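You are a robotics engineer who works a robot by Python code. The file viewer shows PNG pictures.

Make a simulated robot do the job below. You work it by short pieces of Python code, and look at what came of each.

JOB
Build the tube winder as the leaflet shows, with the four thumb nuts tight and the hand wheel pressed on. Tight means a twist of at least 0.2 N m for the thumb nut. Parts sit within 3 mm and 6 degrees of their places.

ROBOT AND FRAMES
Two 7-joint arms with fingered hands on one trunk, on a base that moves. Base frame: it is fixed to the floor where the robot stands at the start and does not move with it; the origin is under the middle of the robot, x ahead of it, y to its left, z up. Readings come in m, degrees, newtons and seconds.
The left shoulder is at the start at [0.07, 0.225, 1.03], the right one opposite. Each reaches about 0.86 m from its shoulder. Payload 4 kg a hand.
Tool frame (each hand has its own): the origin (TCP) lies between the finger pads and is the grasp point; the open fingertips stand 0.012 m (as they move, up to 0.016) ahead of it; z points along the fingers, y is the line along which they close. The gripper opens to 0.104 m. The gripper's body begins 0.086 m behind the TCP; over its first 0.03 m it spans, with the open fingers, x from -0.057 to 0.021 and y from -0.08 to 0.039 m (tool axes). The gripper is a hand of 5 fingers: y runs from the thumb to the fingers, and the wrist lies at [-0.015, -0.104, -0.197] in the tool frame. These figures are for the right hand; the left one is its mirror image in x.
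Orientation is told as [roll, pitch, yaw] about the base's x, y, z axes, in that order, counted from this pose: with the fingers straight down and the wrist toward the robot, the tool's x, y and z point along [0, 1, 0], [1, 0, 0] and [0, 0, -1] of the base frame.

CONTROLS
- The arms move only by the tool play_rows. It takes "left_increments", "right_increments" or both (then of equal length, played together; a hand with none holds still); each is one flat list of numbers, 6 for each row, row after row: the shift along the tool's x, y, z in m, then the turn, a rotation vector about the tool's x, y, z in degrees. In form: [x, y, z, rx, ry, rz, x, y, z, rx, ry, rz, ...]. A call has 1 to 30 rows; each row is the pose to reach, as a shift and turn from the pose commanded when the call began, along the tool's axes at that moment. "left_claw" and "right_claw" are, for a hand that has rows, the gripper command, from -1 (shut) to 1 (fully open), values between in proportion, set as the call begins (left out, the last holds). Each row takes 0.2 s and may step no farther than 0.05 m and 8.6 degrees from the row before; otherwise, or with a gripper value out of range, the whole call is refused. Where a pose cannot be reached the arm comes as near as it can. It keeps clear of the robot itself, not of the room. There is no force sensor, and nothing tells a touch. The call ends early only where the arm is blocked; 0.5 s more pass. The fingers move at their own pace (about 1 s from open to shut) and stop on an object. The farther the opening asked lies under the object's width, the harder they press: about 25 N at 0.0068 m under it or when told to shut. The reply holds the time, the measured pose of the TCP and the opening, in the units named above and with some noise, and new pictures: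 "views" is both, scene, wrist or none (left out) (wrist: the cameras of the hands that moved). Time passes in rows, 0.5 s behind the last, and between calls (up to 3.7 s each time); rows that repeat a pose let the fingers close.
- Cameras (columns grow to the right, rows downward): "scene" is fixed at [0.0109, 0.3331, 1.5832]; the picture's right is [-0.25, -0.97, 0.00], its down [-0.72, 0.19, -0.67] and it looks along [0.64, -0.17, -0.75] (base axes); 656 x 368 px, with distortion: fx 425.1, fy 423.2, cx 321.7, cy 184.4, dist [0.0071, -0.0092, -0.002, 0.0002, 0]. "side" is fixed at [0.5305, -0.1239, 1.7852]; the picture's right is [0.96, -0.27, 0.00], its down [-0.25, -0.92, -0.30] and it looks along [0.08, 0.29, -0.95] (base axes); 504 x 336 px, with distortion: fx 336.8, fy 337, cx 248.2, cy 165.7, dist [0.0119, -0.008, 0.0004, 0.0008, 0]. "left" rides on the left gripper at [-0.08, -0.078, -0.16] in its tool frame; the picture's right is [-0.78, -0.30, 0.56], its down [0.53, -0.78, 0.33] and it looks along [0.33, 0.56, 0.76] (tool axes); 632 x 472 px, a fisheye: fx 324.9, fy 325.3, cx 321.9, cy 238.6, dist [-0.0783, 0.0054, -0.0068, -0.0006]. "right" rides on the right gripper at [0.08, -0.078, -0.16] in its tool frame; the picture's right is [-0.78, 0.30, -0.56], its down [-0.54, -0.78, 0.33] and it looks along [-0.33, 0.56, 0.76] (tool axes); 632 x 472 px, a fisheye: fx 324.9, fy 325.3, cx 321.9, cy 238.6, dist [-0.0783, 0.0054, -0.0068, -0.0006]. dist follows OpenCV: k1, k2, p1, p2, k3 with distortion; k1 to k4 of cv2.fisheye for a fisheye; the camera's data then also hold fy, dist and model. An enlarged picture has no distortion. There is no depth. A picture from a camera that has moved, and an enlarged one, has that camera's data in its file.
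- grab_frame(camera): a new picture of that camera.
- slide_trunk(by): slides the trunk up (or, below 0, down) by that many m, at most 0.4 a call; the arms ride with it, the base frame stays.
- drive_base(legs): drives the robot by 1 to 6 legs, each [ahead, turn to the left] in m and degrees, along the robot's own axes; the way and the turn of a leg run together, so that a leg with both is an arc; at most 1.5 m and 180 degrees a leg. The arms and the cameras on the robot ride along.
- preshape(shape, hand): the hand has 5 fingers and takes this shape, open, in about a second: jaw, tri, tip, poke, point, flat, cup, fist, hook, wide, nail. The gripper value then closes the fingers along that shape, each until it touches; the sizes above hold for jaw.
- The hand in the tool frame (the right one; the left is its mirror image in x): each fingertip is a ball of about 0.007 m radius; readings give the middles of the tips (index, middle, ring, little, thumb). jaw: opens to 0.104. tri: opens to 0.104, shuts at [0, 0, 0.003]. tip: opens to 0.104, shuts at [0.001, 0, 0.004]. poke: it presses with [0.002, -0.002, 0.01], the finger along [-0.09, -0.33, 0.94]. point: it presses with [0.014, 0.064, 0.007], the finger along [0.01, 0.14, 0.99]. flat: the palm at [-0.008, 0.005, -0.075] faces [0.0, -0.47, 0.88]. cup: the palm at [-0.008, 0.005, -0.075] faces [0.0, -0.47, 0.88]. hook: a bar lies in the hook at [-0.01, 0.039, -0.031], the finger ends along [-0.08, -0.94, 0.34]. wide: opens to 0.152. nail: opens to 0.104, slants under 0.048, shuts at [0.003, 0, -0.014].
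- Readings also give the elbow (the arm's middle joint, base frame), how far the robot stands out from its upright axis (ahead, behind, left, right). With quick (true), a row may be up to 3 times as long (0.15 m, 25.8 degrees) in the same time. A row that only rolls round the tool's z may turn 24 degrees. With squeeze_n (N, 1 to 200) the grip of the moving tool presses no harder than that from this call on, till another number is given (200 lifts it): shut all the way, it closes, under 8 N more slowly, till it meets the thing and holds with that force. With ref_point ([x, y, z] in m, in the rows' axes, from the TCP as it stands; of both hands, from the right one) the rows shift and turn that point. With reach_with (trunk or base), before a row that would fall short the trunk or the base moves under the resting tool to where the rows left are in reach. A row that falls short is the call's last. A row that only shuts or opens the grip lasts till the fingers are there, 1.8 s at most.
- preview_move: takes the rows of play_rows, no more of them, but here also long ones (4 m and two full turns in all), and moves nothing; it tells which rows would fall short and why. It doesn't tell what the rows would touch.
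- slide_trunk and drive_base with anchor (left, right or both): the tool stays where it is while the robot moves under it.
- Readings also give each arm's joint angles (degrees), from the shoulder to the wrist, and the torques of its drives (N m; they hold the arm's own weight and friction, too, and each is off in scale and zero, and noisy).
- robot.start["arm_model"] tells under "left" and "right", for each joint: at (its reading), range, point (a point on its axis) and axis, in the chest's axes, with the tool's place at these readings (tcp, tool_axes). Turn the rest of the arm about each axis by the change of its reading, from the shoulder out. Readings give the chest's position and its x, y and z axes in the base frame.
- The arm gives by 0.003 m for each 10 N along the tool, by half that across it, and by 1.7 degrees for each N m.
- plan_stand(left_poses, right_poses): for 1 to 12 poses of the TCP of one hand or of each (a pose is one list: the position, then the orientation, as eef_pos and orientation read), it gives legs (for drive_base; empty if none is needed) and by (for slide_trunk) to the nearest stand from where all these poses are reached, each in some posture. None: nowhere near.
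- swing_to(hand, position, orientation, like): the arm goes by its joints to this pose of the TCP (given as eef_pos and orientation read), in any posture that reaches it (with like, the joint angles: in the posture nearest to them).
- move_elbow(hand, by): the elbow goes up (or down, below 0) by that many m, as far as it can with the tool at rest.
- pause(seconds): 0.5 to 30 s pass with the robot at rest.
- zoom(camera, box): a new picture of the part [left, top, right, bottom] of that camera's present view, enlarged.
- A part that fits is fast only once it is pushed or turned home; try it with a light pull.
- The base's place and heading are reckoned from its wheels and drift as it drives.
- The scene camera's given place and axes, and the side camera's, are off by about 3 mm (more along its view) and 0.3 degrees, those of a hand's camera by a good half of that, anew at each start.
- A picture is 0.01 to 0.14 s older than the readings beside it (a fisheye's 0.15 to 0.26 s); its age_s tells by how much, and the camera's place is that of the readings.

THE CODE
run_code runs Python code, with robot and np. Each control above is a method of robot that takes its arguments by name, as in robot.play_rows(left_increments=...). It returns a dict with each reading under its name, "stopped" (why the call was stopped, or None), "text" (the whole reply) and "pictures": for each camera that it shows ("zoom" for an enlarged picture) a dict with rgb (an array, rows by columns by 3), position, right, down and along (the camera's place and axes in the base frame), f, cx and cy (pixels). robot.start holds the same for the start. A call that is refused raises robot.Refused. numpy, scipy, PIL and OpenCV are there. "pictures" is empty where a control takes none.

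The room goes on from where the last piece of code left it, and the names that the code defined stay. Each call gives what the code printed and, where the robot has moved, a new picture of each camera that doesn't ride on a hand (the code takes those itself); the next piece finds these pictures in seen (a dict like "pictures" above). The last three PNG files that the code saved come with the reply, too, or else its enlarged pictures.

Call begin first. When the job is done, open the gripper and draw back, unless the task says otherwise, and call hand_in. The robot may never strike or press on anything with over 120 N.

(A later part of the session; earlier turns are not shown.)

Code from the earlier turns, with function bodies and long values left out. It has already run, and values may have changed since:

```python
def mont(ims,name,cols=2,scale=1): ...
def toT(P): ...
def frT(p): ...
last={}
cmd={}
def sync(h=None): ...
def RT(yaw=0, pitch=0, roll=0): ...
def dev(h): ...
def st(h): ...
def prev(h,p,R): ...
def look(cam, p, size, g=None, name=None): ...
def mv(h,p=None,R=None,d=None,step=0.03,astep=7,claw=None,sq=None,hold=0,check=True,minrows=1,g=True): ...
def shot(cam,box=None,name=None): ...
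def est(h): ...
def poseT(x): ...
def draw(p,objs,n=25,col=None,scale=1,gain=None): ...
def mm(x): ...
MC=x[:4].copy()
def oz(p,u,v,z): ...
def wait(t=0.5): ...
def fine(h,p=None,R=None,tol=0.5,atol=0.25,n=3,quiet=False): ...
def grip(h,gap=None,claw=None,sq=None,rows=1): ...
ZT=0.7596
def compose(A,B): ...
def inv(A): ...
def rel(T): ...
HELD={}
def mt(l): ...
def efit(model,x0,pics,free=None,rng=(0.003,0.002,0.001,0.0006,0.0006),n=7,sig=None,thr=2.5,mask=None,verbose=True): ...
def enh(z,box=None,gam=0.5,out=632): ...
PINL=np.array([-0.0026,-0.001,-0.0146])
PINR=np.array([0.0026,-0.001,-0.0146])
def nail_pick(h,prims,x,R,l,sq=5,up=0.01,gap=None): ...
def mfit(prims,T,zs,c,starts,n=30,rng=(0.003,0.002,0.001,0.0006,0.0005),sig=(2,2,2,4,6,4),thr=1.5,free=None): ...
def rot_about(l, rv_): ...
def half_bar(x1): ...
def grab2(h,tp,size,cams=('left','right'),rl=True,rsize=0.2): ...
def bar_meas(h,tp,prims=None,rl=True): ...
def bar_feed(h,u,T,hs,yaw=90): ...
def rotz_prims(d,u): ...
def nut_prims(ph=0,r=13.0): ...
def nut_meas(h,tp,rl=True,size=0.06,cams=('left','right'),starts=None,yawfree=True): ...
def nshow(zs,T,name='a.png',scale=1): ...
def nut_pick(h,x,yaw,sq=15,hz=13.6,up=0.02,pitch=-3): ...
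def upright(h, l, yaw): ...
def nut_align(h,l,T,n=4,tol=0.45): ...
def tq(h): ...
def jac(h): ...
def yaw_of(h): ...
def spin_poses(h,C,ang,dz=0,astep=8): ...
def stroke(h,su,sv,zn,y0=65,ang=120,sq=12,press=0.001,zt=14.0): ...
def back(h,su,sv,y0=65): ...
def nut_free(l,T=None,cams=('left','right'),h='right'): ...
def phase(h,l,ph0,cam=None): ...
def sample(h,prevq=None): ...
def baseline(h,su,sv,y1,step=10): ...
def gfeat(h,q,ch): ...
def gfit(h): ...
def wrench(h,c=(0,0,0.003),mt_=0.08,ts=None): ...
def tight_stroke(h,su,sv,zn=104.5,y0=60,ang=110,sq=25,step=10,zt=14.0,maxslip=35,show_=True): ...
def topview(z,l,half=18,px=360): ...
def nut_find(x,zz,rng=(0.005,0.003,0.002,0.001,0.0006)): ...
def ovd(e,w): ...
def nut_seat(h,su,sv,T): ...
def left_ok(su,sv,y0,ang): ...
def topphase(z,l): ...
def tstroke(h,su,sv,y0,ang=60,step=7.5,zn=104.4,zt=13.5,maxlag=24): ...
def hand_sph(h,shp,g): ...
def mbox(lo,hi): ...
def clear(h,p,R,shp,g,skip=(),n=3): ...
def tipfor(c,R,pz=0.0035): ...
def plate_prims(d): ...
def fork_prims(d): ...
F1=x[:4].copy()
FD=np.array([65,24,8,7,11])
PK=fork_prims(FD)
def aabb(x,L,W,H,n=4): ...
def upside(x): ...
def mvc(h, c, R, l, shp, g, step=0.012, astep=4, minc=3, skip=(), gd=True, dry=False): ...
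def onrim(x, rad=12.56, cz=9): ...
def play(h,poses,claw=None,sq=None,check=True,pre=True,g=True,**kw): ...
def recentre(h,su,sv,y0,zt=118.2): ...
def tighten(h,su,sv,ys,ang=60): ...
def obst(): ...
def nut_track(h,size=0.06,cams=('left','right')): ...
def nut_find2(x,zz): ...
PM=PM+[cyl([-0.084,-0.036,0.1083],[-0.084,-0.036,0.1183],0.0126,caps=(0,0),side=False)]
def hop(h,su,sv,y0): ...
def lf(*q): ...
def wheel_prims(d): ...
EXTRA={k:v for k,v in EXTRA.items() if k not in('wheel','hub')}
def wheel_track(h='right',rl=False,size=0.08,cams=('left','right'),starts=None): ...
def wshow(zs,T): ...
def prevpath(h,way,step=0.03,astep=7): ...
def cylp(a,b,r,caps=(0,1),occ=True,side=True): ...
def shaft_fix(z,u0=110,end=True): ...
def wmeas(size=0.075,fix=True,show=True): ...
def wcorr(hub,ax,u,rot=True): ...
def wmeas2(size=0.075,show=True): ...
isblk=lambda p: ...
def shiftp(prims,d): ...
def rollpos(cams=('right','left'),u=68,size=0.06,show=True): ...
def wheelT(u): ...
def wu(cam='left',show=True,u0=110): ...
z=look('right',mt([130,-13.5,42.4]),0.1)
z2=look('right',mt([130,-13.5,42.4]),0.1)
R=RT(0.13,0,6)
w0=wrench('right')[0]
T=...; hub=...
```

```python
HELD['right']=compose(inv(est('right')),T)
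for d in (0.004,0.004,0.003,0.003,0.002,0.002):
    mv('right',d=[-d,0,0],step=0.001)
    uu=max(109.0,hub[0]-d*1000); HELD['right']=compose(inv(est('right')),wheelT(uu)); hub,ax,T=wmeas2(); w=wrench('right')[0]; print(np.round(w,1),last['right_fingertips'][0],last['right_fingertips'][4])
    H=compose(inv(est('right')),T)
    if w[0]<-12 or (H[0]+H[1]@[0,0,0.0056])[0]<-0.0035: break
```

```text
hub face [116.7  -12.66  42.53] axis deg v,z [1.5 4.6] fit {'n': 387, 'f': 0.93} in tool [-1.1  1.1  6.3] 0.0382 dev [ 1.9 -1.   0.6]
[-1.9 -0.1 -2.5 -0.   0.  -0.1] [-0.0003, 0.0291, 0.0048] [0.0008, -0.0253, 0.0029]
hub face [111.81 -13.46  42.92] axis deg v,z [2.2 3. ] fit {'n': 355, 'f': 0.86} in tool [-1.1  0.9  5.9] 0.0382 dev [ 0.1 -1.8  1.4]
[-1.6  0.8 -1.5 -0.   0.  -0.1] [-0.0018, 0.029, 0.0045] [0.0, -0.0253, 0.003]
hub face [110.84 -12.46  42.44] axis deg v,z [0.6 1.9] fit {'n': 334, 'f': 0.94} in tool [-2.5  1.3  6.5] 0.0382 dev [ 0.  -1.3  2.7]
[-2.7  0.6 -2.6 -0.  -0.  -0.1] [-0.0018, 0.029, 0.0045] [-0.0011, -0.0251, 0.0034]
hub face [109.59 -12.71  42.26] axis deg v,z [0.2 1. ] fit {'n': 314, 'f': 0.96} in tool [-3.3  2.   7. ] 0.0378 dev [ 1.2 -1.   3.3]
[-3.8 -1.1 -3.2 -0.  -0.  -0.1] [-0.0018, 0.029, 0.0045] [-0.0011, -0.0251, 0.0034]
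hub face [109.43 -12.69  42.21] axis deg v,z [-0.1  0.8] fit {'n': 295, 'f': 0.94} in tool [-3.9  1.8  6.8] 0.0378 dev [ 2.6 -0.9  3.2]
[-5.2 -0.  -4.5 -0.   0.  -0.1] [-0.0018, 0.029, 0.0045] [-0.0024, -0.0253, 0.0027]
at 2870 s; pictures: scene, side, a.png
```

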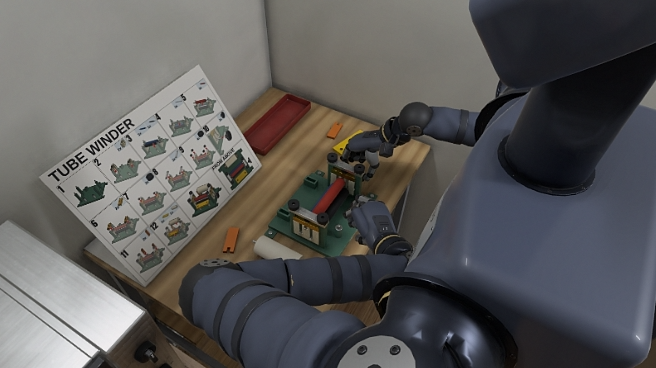

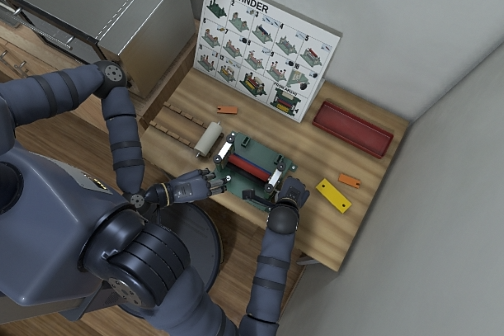

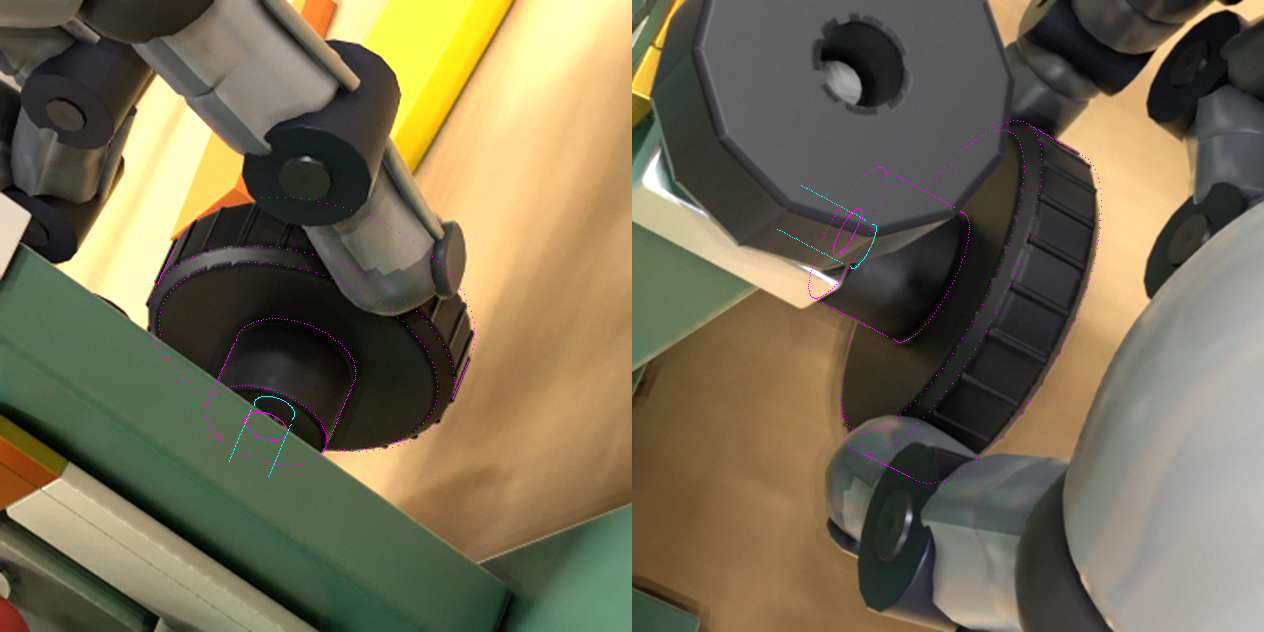

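```python
mv('right',d=[0.002,0,0],step=0.001); grip('right',gap=0.058,rows=3); wait()
mv('right',d=[0.028,0,0.0],step=0.008); wait(); print(wu())
R=RT(0,0,40); mvc('right',mt([157,-11.0,43]),R,[0,0,0.004],'tip',58,step=0.006,astep=6)
grip('right',claw=-1,sq=20,rows=4); fine('right')
w0=wrench('right')[0]
for d in (0.013,0.004,0.004,0.003):
    mv('right',d=[-d,0,0],step=0.002,check=False); r=wu(); w=wrench('right')[0]-w0; print(r,np.round(w,1),np.round(dev('right')[0],1),last['right_fingertips'][0],last['right_fingertips'][4])
    if w[0]<-18: break
z=look('right',mt([130,-13.5,42.4]),0.1)
mv('right',d=[0.024,0,0],step=0.004,check=False); print(wu(),st('right'))
z2=look('right',mt([130,-13.5,42.4]),0.1); mont([enh(z),enh(z2)],'b.png')
```

```text
gap 0.0585 [[-0.0002, 0.0362, 0.0044], [-0.0079, -0.0035, -0.0467], [-0.0251, -0.0061, -0.056], [-0.036, -0.0087, -0.0622], [0.0, -0.0381, 0.0031]]
(152, np.float64(108.6), np.float64(0.45))
gap 0.0 [[0.0024, 0.0016, 0.0036], [-0.008, -0.0028, -0.0555], [-0.0248, -0.0067, -0.0615], [-0.0356, -0.0073, -0.069], [-0.0038, -0.0041, 0.0023]]
fine r [0.4689 0.5338 0.8061] [-0.1  0.2 -0. ] [ 0.15 -0.09 -0.21]
(161, np.float64(108.74), np.float64(0.66)) [-0.1  0.2 -0.3  0.   0.   0. ] [ 0.2 -1.3  0.7] [0.0024, 0.0016, 0.0036] [-0.0038, -0.0041, 0.0023]
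(155, np.float64(109.29), np.float64(0.64)) [-4.8  0.7 -0.6 -0.  -0.   0. ] [ 2.6 -0.   1.6] [0.0026, 0.0011, 0.003] [-0.0038, -0.0041, 0.0023]
(165, np.float64(108.28), np.float64(1.14)) [-11.7   1.4  -1.1   0.    0.    0.1] [6.6 0.2 0. ] [0.0014, 0.0009, 0.0026] [-0.0018, -0.009, 0.0035]
(179, np.float64(110.14), np.float64(0.32)) [-18.3  -1.1   1.6   0.   -0.    0. ] [ 9.7  1.  -0.2] [0.0024, -0.0029, 0.0021] [-0.0081, -0.0016, 0.0006]
(163, np.float64(108.67), np.float64(0.53)) r T=[0.4668 0.5336 0.8078] o=[39.9  0.  -0.2] dev=[-2.1 -0.1  1.7] [-0.  -0.1 -0.2] gap=0.0 q=[-27.2, 47.5, 14.6, 97.0, 99.5, -48.9, -16.1] elb=[0.56 0.13 1.03]
at 2900 s; pictures: scene, side, a.png, b.png
```

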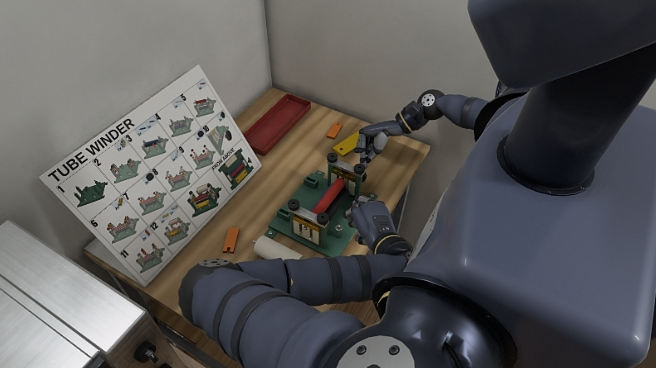

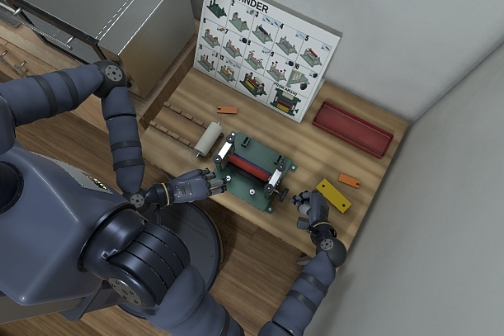

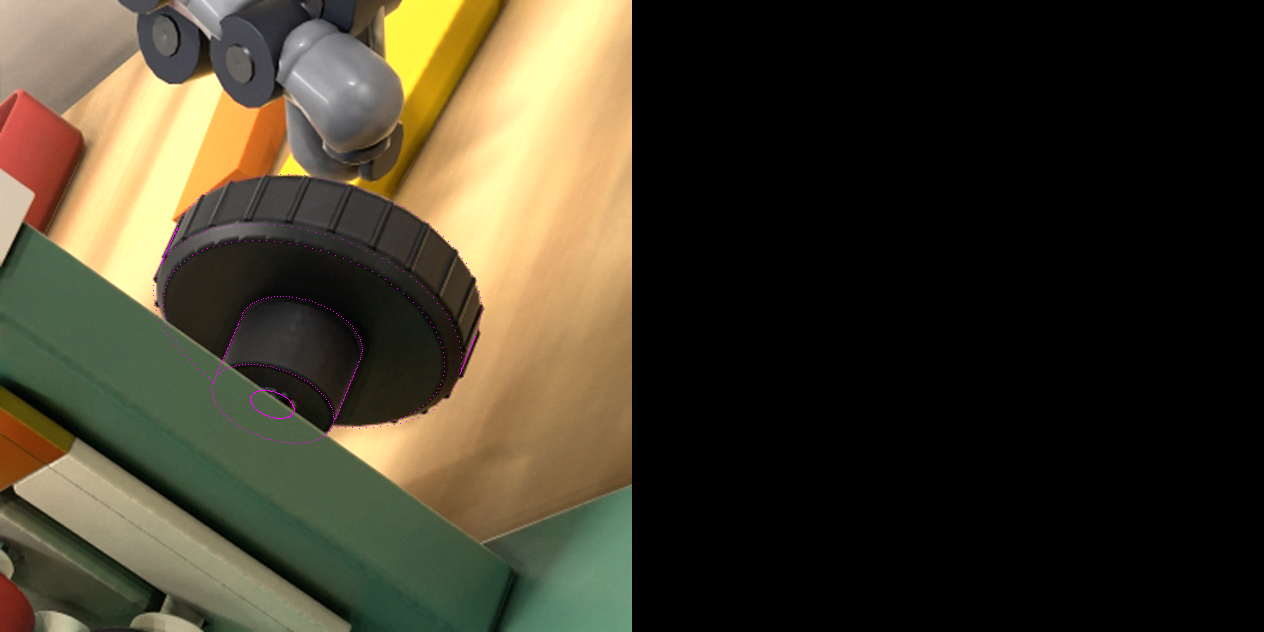

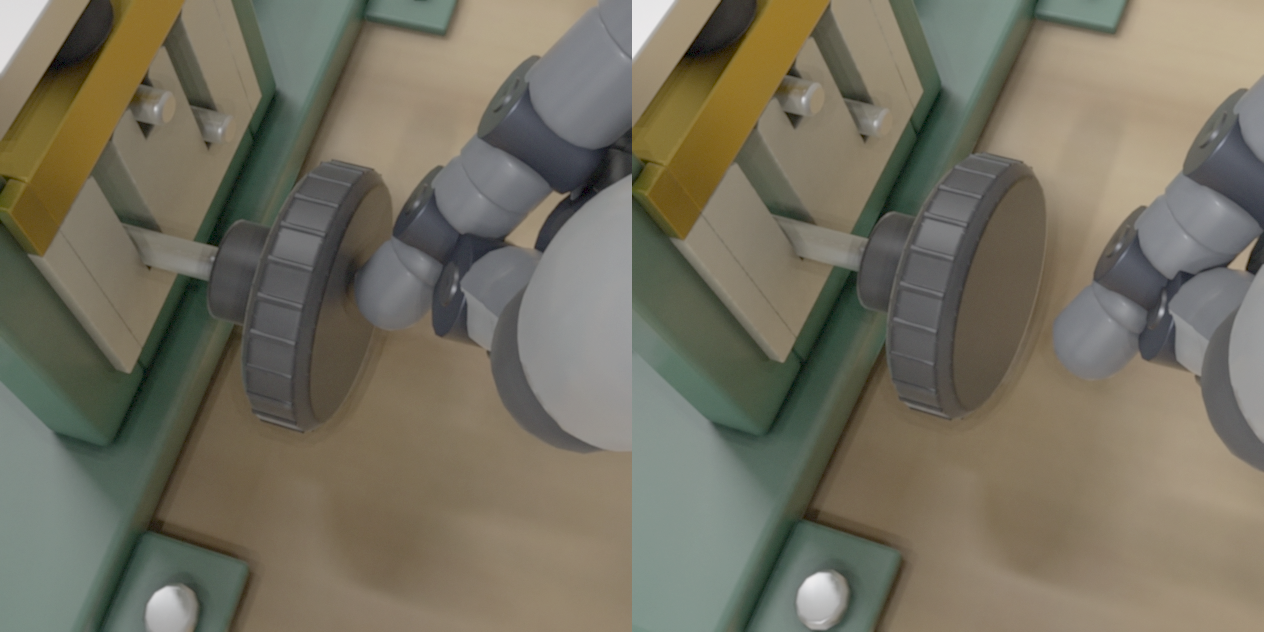

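```python
R=RT(0.13,0,6); mvc('right',mt([158,-13.0,43]),R,[0,0,0.0035],'tip',0,step=0.006,astep=6)
grip('right',gap=0.056,rows=4)
mvc('right',mt([145,-13.0,42.2]),R,[0,0,0.0035],'tip',58,step=0.006); fine('right')
mvc('right',mt([126.8,-13.0,42.2]),R,[0,0,0.0035],'tip',58,step=0.005,skip=('shaft',)); fine('right',n=2)
HELD['right']=compose(inv(est('right')),wheelT(109.0)); hub,ax,T=wmeas2()
grip('right',claw=-1,sq=10,rows=4); wait(); print(np.round(wrench('right')[0],1)); r=rollpos(('right',))
for i in range(5):
    mv('right',d=[0.001,0,0],step=0.001); hub,ax,T=wmeas2(); w=wrench('right')[0]; print(np.round(w,1)); r=rollpos(('right',))
    if r[0][2][2]>-0.2 or w[0]>3.5 or hub[0]>111.5: break
```

```text
elbow [0.558 0.119 1.031] [] None
gap 0.0558 [[0.0002, 0.0358, 0.0049], [-0.0094, -0.0031, -0.0471], [-0.0249, -0.0066, -0.056], [-0.0359, -0.0079, -0.0621], [0.0, -0.0359, 0.0038]]
fine r [0.4547 0.5317 0.8057] [-0.2  0.3 -0.1] [-0.14 -0.02  0.24]
fine r [0.4365 0.5317 0.8057] [-0.4 -0.3  1. ] [ 0.53 -0.12 -0.31]
hub face [108.89 -14.13  42.58] axis deg v,z [0.  0.8] fit {'n': 344, 'f': 0.91} in tool [-0.5 -0.9  4.4] 0.0558 dev [0.4 0.6 2. ]
gap 0.0405 [[0.0001, 0.0268, 0.0042], [-0.0088, -0.0027, -0.0559], [-0.0241, -0.0064, -0.0628], [-0.0361, -0.0065, -0.0691], [-0.0004, -0.0284, 0.0024]]
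[ 0.4 -0.6  1.  -0.   0.  -0.1]
[('right', 414, array([-0.3 ,  0.06,  0.91]))]
hub face [109.75 -14.57  42.54] axis deg v,z [ 1.9 -0.4] fit {'n': 313, 'f': 0.85} in tool [-0.8 -2.1  2.8] 0.0401 dev [-0.5 -0.1  1.1]
[ 1.2  0.4  0.  -0.   0.  -0.1]
[('right', 459, array([-0.48,  0.89, -0.87]))]
hub face [109.2  -14.97  43.63] axis deg v,z [0.9 0.8] fit {'n': 332, 'f': 0.86} in tool [-0.1 -1.7  3. ] 0.0409 dev [-1.3 -0.7  0.2]
[ 1.  -1.2  1.4 -0.   0.  -0.1]
[('right', 415, array([-0.53,  0.4 , -0.52]))]
hub face [111.47 -13.84  43.46] axis deg v,z [-0.3  1.3] fit {'n': 345, 'f': 0.86} in tool [-0.2 -0.6  5. ] 0.0404 dev [ 0.2 -0.7  3.2]
[ 1.2 -2.9  2.4 -0.  -0.  -0.2]
[('right', 438, array([ 1.03, -0.07,  0.96]))]
at 2934 s; pictures: scene, side, a.png, b.png
```

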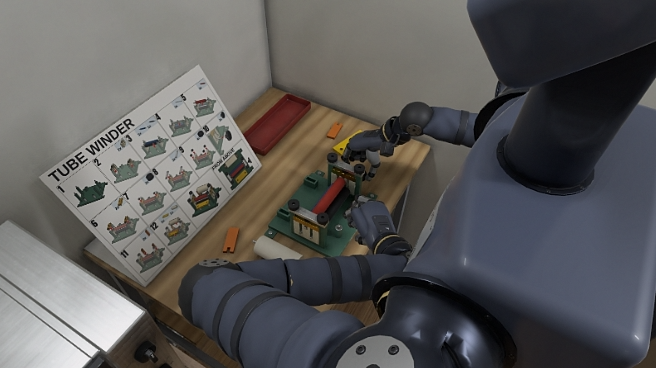

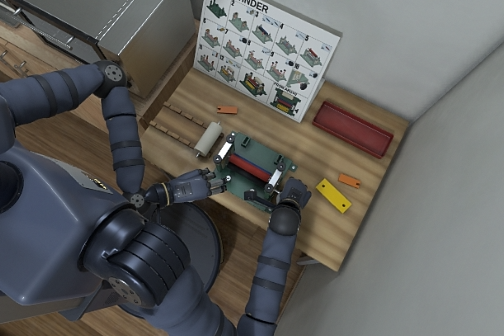

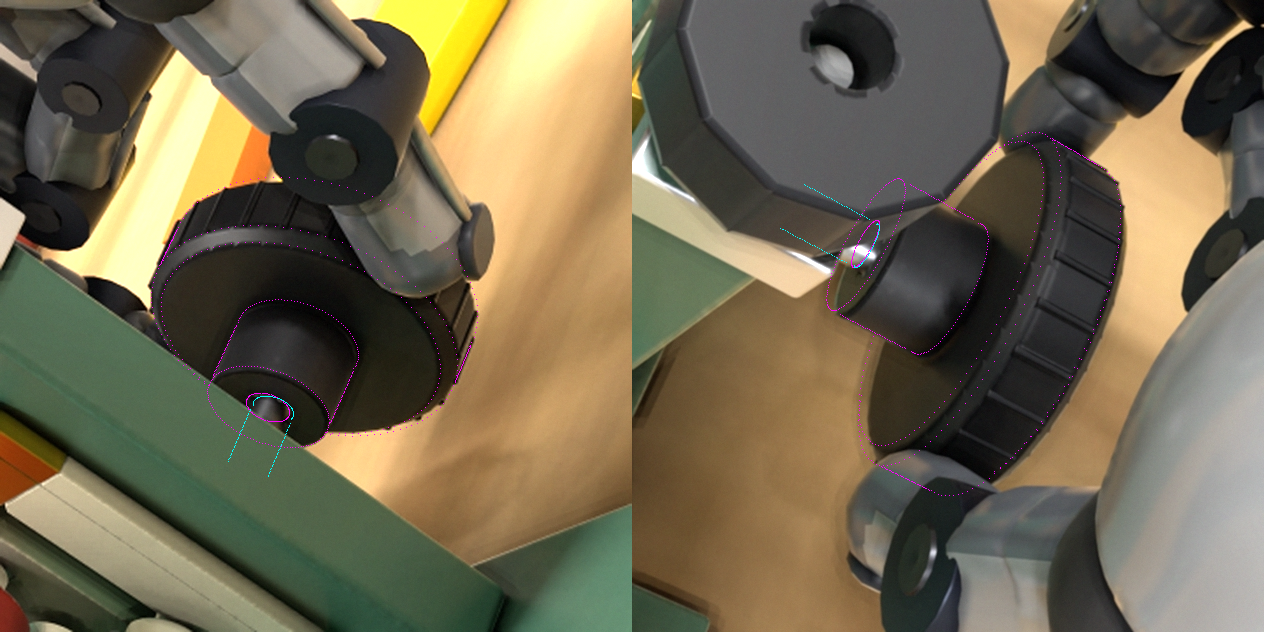

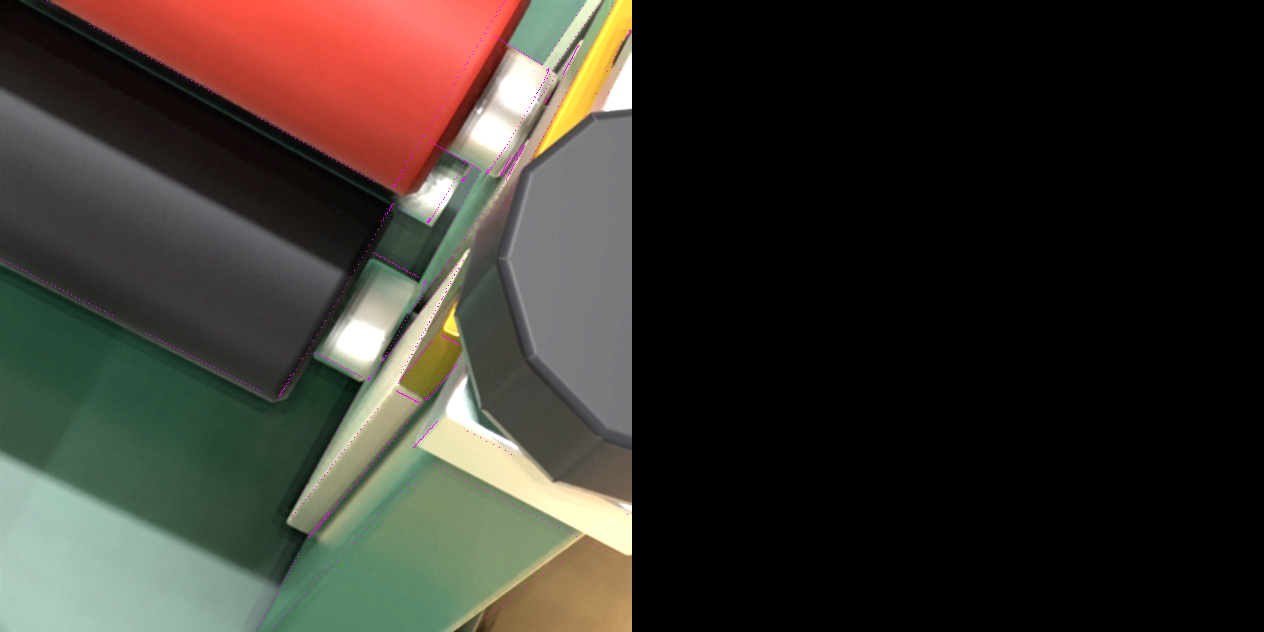

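```python
mv('right',d=[-0.0014,0.0005,-0.0015],step=0.001); hub,ax,T=wmeas2(); print(np.round(wrench('right')[0],1)); r=rollpos(('right',))
if r[0][2][2]>0.7:
    mv('right',d=[-0.001,0,0],step=0.001); hub,ax,T=wmeas2(); print(np.round(wrench('right')[0],1)); r=rollpos(('right',))
grip('right',gap=0.058,rows=3); wait(); hub,ax,T=wmeas2(); r=rollpos(('right',))
```

```text
hub face [110.97 -14.21  43.34] axis deg v,z [0.3 0.9] fit {'n': 349, 'f': 0.86} in tool [-0.5 -1.6  3.8] 0.0408 dev [ 1.3 -0.4  3.9]
[-1.3  1.2 -1.3 -0.  -0.  -0.2]
[('right', 426, array([0.25, 0.1 , 1.  ]))]
hub face [110.71 -14.37  43.22] axis deg v,z [1.1 0.9] fit {'n': 344, 'f': 0.87} in tool [-0.3 -2.1  3.1] 0.0404 dev [ 1.1 -1.4  1.9]
[-2.9  0.5 -1.1 -0.  -0.  -0.1]
[('right', 405, array([ 0.51,  0.67, -4.41]))]
gap 0.0584 [[-0.0002, 0.0363, 0.0041], [-0.0096, -0.0031, -0.0469], [-0.0244, -0.0072, -0.0549], [-0.0369, -0.0084, -0.0618], [-0.0002, -0.0387, 0.0029]]
hub face [110.88 -13.33  42.78] axis deg v,z [0.9 0.8] fit {'n': 352, 'f': 0.94} in tool [-1.1 -1.8  3.4] 0.0584 dev [0.6 0.6 2.2]
[('right', 360, array([ 0.53, -0.09,  0.2 ]))]
at 2952 s; pictures: scene, side, a.png, b.png
```

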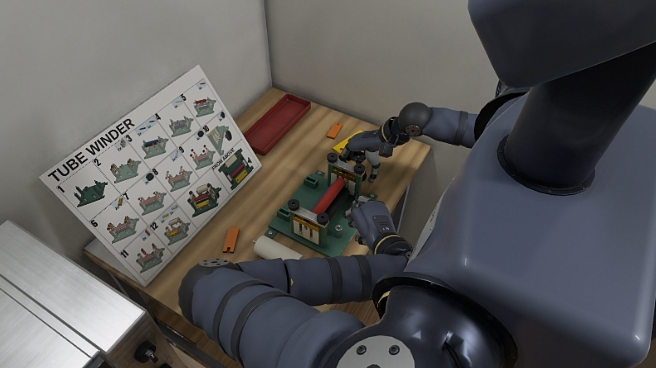

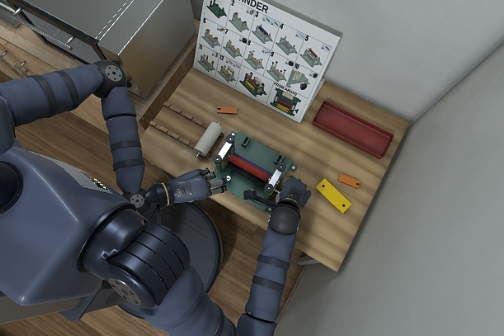

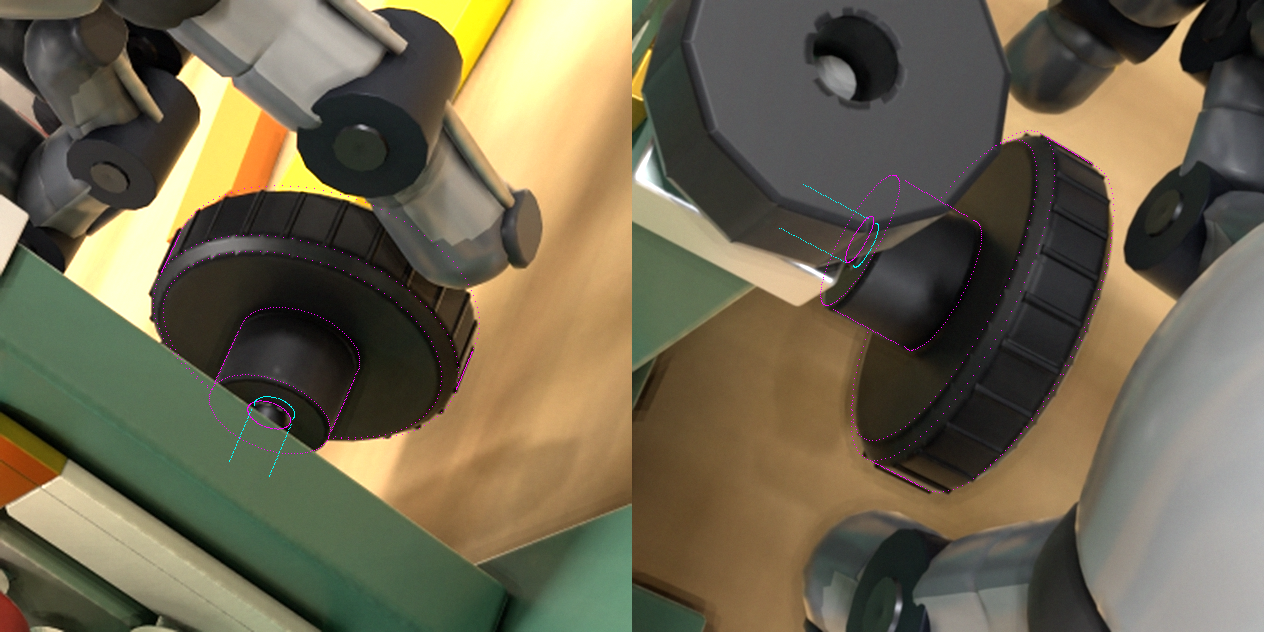

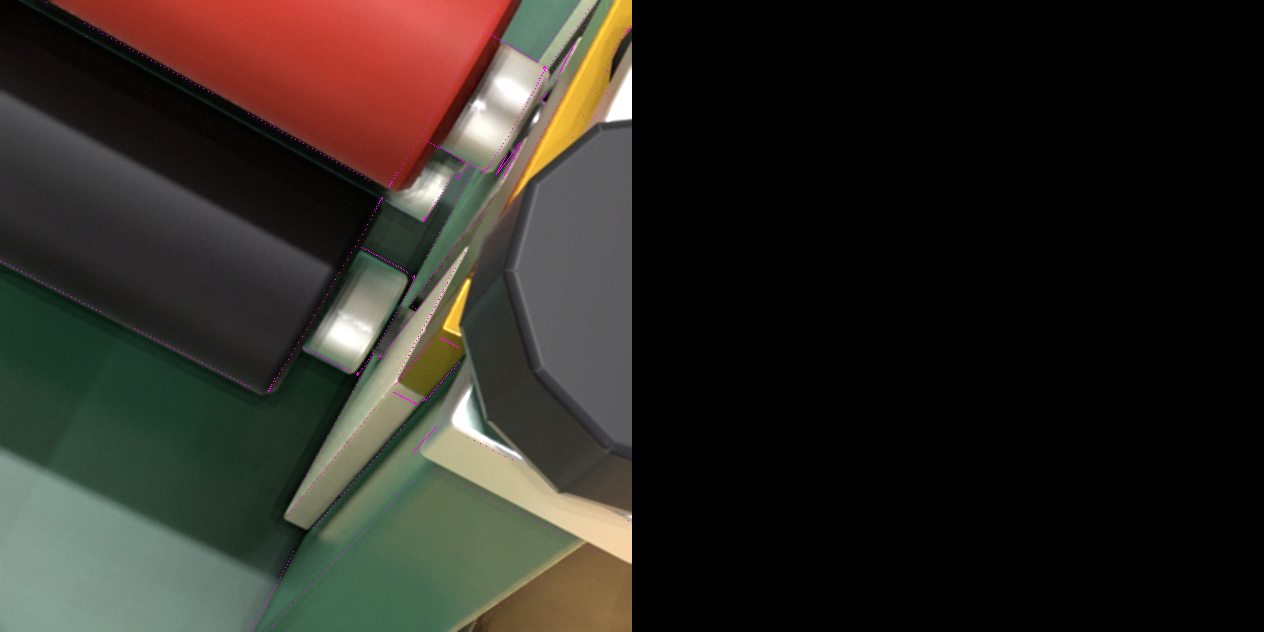

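```python
sync('right'); mv('right',d=[0.030,0,0.0],step=0.008); mv('right',d=[0.02,0.01,0.06],step=0.02)
EXTRA['wheel']=mbox([110,-37,19],[135,10,66])
mvc('left',[0.23,0.49,0.93],RT(-45,-10,0),[0,0,0],'tri',37,step=0.025,astep=6)
z1=shot('scene',[125,235,175,280]); z2=shot('scene',[155,205,205,250]); z3=shot('scene',[180,175,230,220]); z4=shot('side',[195,45,255,90])
mont([enh(z,gam=0.7) for z in (z1,z2,z3,z4)],'b.png'); print(st('left'),st('right')); print(FD,PK,F1); print(PINR,PINL)
```

```text
elbow [-0.049  0.515  1.084] [] None
elbow [-0.013  0.519  1.12 ] [] None
l T=[0.2291 0.4905 0.9306] o=[  0.4 -10.3 -45. ] dev=[-0.9  0.5  0.6] [0.5 0.1 0.1] gap=0.0371 q=[77.8, 6.4, -106.7, 124.6, 21.9, -76.2, 87.0] elb=[-0.14  0.55  1.15] r T=[0.4868 0.5425 0.8666] o=[ 5.9 -0.4 -0.3] dev=[-0.9 -0.3  0.2] [-0.1  0.  -0.1] gap=0.0583 q=[-30.2, 51.6, 19.6, 122.5, 50.1, -56.8, 16.0] elb=[0.57 0.13 1.05]
[65 24  8  7 11] [('box', array([-0.0325, -0.012 ,  0.    ]), array([0.0215, 0.012 , 0.008 ]), True, False), ('box', array([0.0215, 0.0035, 0.    ]), array([0.0325, 0.012 , 0.008 ]), True, False), ('box', array([ 0.0215, -0.012 ,  0.    ]), array([ 0.0325, -0.0035,  0.008 ]), True, False), ('seg', array([-0.0325, -0.012 ,  0.    ]), array([ 0.0325, -0.012 ,  0.    ])), ('seg', array([ 0.0325, -0.012 ,  0.    ]), array([ 0.0325, -0.0035,  0.    ])), ('seg', array([ 0.0325, -0.0035,  0.    ]), array([ 0.0215, -0.0035,  0.    ])), ('seg', array([ 0.0215, -0.0035,  0.    ]), array([0.0215, 0.0035, 0.    ])), ('seg', array([0.0215, 0.0035, 0.    ]), array([0.0325, 0.0035, 0.    ])), ('seg', array([0.0325, 0.0035, 0.    ]), array([0.0325, 0.012 , 0.    ])), ('seg', array([0.0325, 0.012 , 0.    ]), array([-0.0325,  0.012 ,  0.    ])), ('seg', array([-0.0325,  0.012 ,  0.    ]), array([-0.0325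, -0.012 ,  0.    ])), ('seg', array([-0.0325, -0.012 ,  0.008 ]), array([ 0.0325, -0.012 ,  0.008 ])), ('seg', array([ 0.0325, -0.012 ,  0.008 ]), array([ 0.0325, -0.0035,  0.008 ])), ('seg', array([ 0.0325, -0.0035,  0.008 ]), array([ 0.0215, -0.0035,  0.008 ])), ('seg', array([ 0.0215, -0.0035,  0.008 ]), array([0.0215, 0.0035, 0.008 ])), ('seg', array([0.0215, 0.0035, 0.008 ]), array([0.0325, 0.0035, 0.008 ])), ('seg', array([0.0325, 0.0035, 0.008 ]), array([0.0325, 0.012 , 0.008 ])), ('seg', array([0.0325, 0.012 , 0.008 ]), array([-0.0325,  0.012 ,  0.008 ])), ('seg', array([-0.0325,  0.012 ,  0.008 ]), array([-0.0325, -0.012 ,  0.008 ])), ('seg', array([-0.0325, -0.012 ,  0.    ]), array([-0.0325, -0.012 ,  0.008 ])), ('seg', array([-0.0325,  0.012 ,  0.    ]), array([-0.0325,  0.012 ,  0.008 ])), ('seg', array([ 0.0325, -0.012 ,  0.    ]), array([ 0.0325, -0.012 ,  0.008 ])), ('seg', array([0.0325, 0.012 , 0.    ]), array([0.0325, 0.012 , 0.008 ]))] [591.3078 682.8623 759.6      7.1975]
[ 0.0026 -0.001  -0.0146] [-0.0026 -0.001  -0.0146]
at 2959 s; pictures: scene, side, b.png
```

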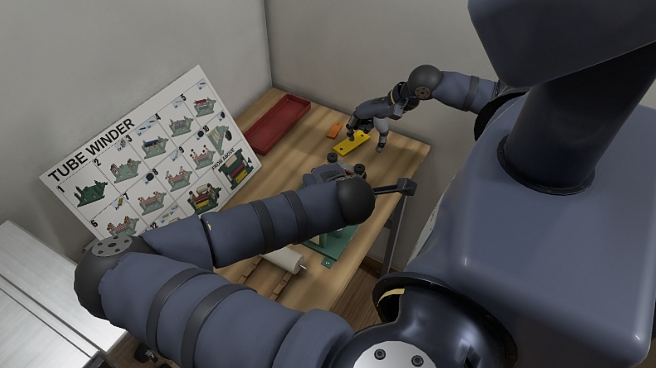

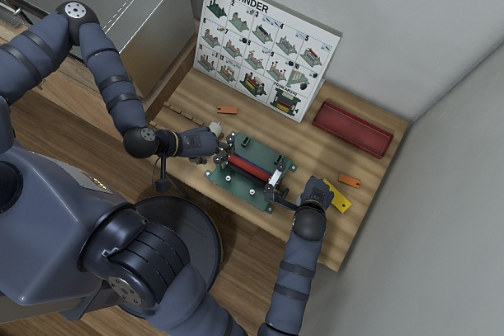

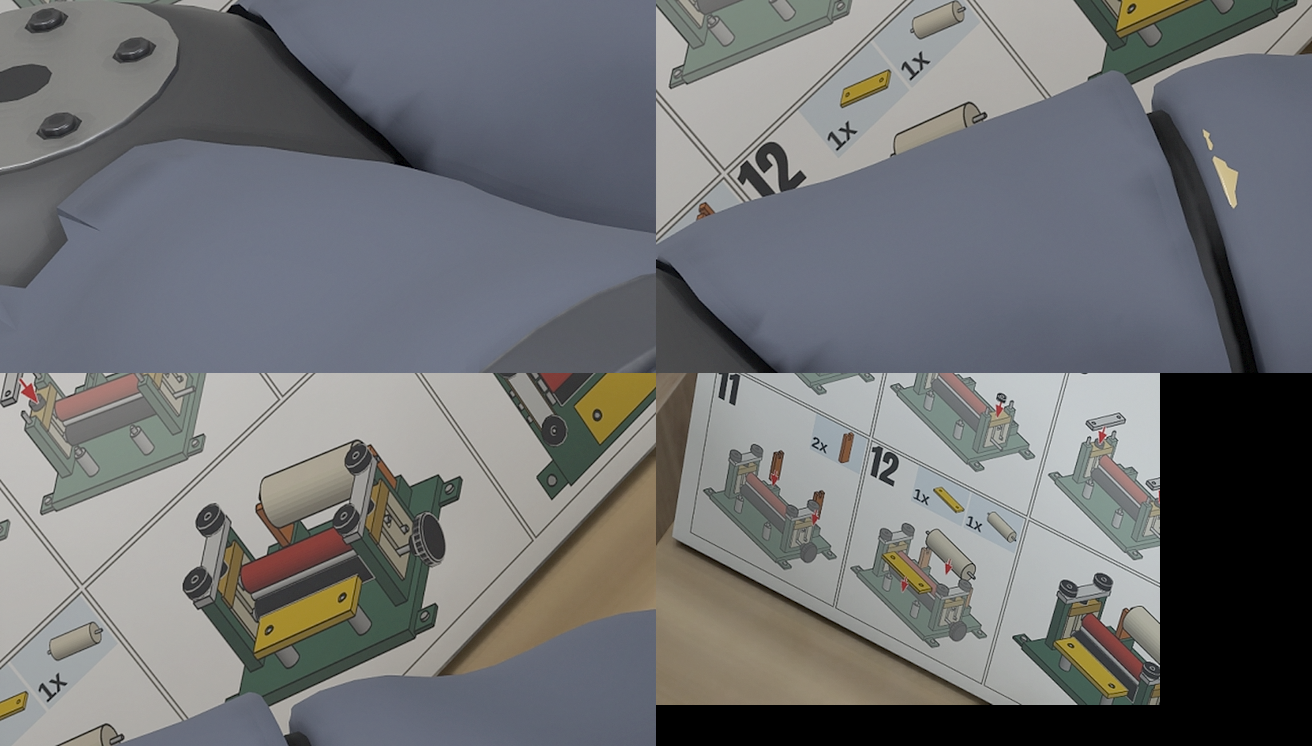

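```python
mvc('left',[0.17,0.62,0.93],RT(-15,0,0),[0,0,0],'tri',37,step=0.03,astep=7); wait()
g=shot('left'); zf=look('left',[0.133,0.712,ZT+0.004],0.11,g); zs_=[look('left',mt([u,83,25]),0.06,g) for u in(-60,60)]
mont([g,enh(zf)]+[draw(z,[(PM,poseT(mm(MC)))],gain=2) for z in zs_ if z is not None],'a.png'); print(st('left'))
print([(np.round(p[1]*1000,1),np.round(p[2]*1000,1)) for p in PM if p[0]=='box' and p[1][1]>0.06])
```

```text
l T=[0.171  0.6199 0.9316] o=[  0.   -0.2 -15.1] dev=[ 1.  -0.1  1.6] [ 0.2 -0.1 -0.1] gap=0.0371 q=[80.6, 11.9, -98.8, 108.7, 40.2, -81.1, 90.0] elb=[-0.18  0.55  1.17]
[(array([-68.4,  69.6,  11.7]), array([-52.2,  98.4,  32.1])), (array([52.2, 69.6, 11.7]), array([68.4, 98.4, 32.1]))]
at 2961 s; pictures: scene, side, a.png
```

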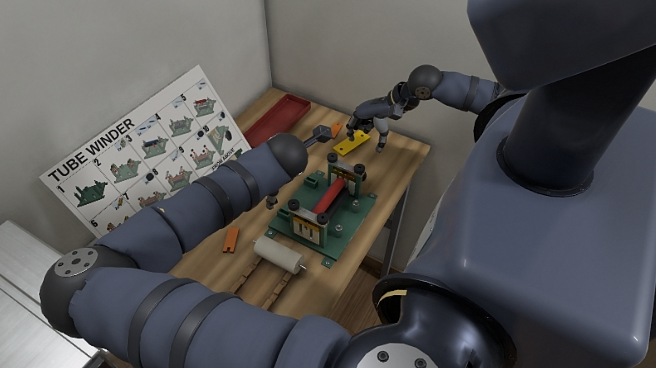

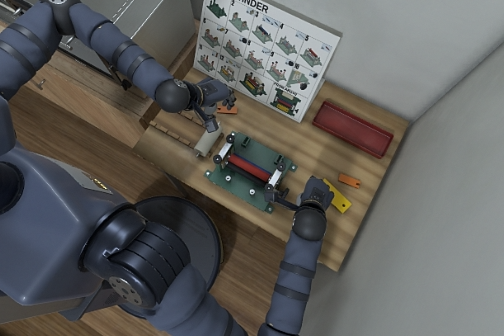

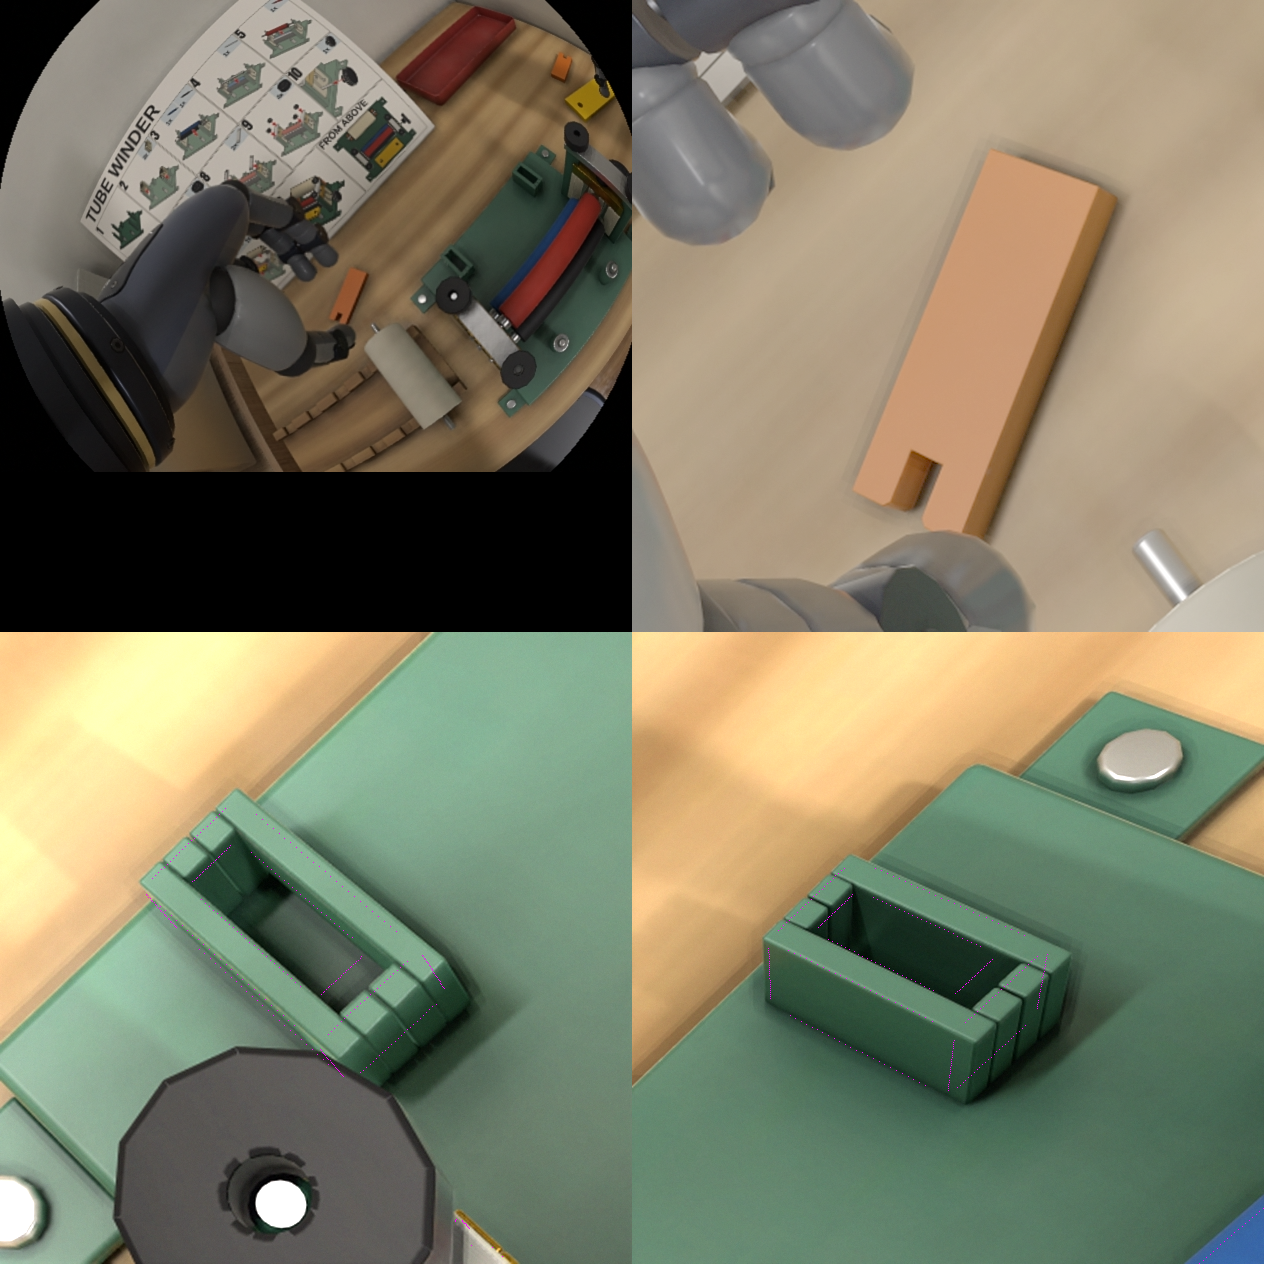

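```python
pts=[oz(zf,u,v,ZT+0.008) for u,v in[(991,150),(1100,187),(853,490),(965,533)]]; print(np.round(pts,4))
c=np.mean(pts,0); d=(pts[2]+pts[3]-pts[0]-pts[1]); yaw=np.degrees(np.arctan2(d[1],d[0])); print(c,yaw)
F2=efit(lambda x,p:(PK,poseT(mm(x))),[c[0]*1000,c[1]*1000,ZT*1000,yaw],[zf],free=[0,1,3],n=12); 
for z,q in((zs_[0],[(237,158),(141,250),(445,327),(232,202),(194,242),(372,358),(341,384)]),(zs_[1],[(850,223),(765,305),(1070,320),(985,392),(853,260),(1003,356)])):
    print([np.round(rel((frT(oz(z,u,v,0.760+0.032)),np.eye(3)))[:2],1) for u,v in q])
mont([draw(zf,[(PK,poseT(mm(F2)))])],'a.png')
```

```text
[[0.159  0.7245 0.7676]
 [0.17   0.7033 0.7676]
 [0.1003 0.6951 0.7676]
 [0.1132 0.6743 0.7676]]
[0.1356 0.6993 0.7676] -153.21714644412006
fit [ 135.37  699.8   759.6  -153.37] n 103 inl 0.98
[array([-51.3,  99. ]), array([-67.7,  99. ]), array([-51.1,  66.7]), array([-55.9,  95.3]), array([-62.7,  95. ]), array([-59.2,  69.8]), array([-63.9,  70. ])]
[array([68.6, 99.1]), array([52.3, 99. ]), array([68.8, 66.9]), array([55. , 67.5]), array([63.8, 94.6]), array([60.5, 69.5])]
at 2961 s; pictures: a.png
```

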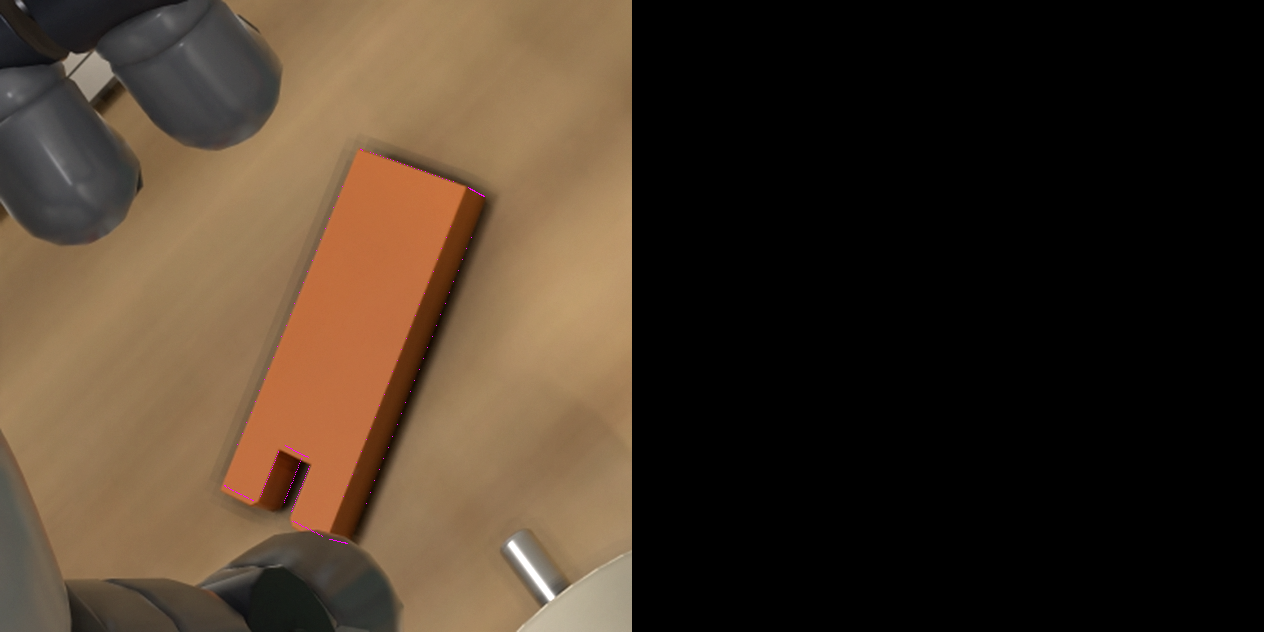

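```python
def boxp(lo,hi,occ=True,edges=True): return ('box',np.array(lo,float)/1000,np.array(hi,float)/1000,occ,edges)
def segp(a,b): return ('seg',np.array(a,float)/1000,np.array(b,float)/1000)
def sock_prims(uc,vc,a=4.3,b=12.3,t=4.0,zt=32.0,zb=12.0):
    P=[boxp((uc-a-t,vc-b-t,zb),(uc-a,vc+b+t,zt),True,False),boxp((uc+a,vc-b-t,zb),(uc+a+t,vc+b+t,zt),True,False),boxp((uc-a,vc-b-t,zb),(uc+a,vc-b,zt),True,False),boxp((uc-a,vc+b,zb),(uc+a,vc+b+t,zt),True,False)]
    for A,B,zz in((a+t,b+t,zt),(a,b,zt),(a+t,b+t,zb)):
        c=[(uc-A,vc-B,zz),(uc+A,vc-B,zz),(uc+A,vc+B,zz),(uc-A,vc+B,zz)]
        P+=[segp(c[i],c[(i+1)%4]) for i in range(4)]
    for su in(-1,1):
        for sv in(-1,1): P.append(segp((uc+su*(a+t),vc+sv*(b+t),zb),(uc+su*(a+t),vc+sv*(b+t),zt)))
    return P
M=poseT(mm(MC))
x=efit(lambda x,p:(sock_prims(x[0] if p is zs_[0] else x[1],x[2] if p is zs_[0] else x[3],x[4],x[5],x[6],x[7]),M),[-59.5,60.4,82.7,82.7,4.3,12.3,4,32],zs_,sig=[1,1,1,1,.4,.6,.4,1],n=14,rng=(0.001,0.0006,0.0004,0.0004),thr=1.0)
mont([draw(z,[(sock_prims(x[i],x[2+i],*x[4:]),M)],gain=2) for i,z in enumerate(zs_)],'a.png')
def pv(h,p,R): return prev(h,np.array(p),R).split('\n')[0][:170]
print('R pick2',clear('right',np.array([0.138,0.70,0.755]),RT(26.6),'nail',36),pv('right',[0.138,0.70,0.755],RT(26.6)))
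print('R pick1',clear('right',np.array([0.591,0.683,0.755]),RT(7),'nail',36,skip=('fork10','fork11')),pv('right',[0.591,0.683,0.755],RT(7)))
for h,u in(('left',-60),('right',60),('left',60),('right',-60)):
    p=mt([u,82,70]); print(h,u,clear(h,p,RT(0),'tip',34),pv(h,p,RT(0)))
```

```text
fit [-59.37  60.41  83.04  82.98   4.58  12.52   3.79  32.03] n 358 inl 0.99
R pick2 [(2, 'roll', (0, -48, -71)), (7, 'table', (-10, 22, -22)), (23, 'nut-84,36', (-15, -85, -168))] right hand would fall short: row 1 (row 1: the arm would meet the other arm; short by 0.04 m and 3.0 degrees; the last pose is in reach with the trunk moved by 0.1 m; wit
R pick1 [(2, 'plate2', (2, -41, -22)), (7, 'table', (-10, 22, -22)), (8, 'plate3', (2, -41, -22))] every row is in reach
left -60 [(-1, 'nut-84,36', (0, -44, -48)), (2, 'sideL', (0, -40, -31)), (8, 'rollers', (0, -36, -15))] every row is in reach
right 60 [(-1, 'nut84,36', (0, -44, -48)), (3, 'sideR', (0, -40, -31)), (8, 'rollers', (0, -36, -15))] every row is in reach
left 60 [(-1, 'nut84,36', (0, -44, -48)), (3, 'sideR', (0, -40, -31)), (8, 'rollers', (0, -36, -15))] left hand would fall short: row 1 (row 1: the arm would meet the robot's body; short by 0.051 m and 3.0 degrees; no clear posture reaches the last pose from here; it does
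right -60 [(-1, 'nut-84,36', (0, -44, -48)), (2, 'sideL', (0, -40, -31)), (8, 'rollers', (0, -36, -15))] every row is in reach
at 2961 s; pictures: scene, side, a.png
```

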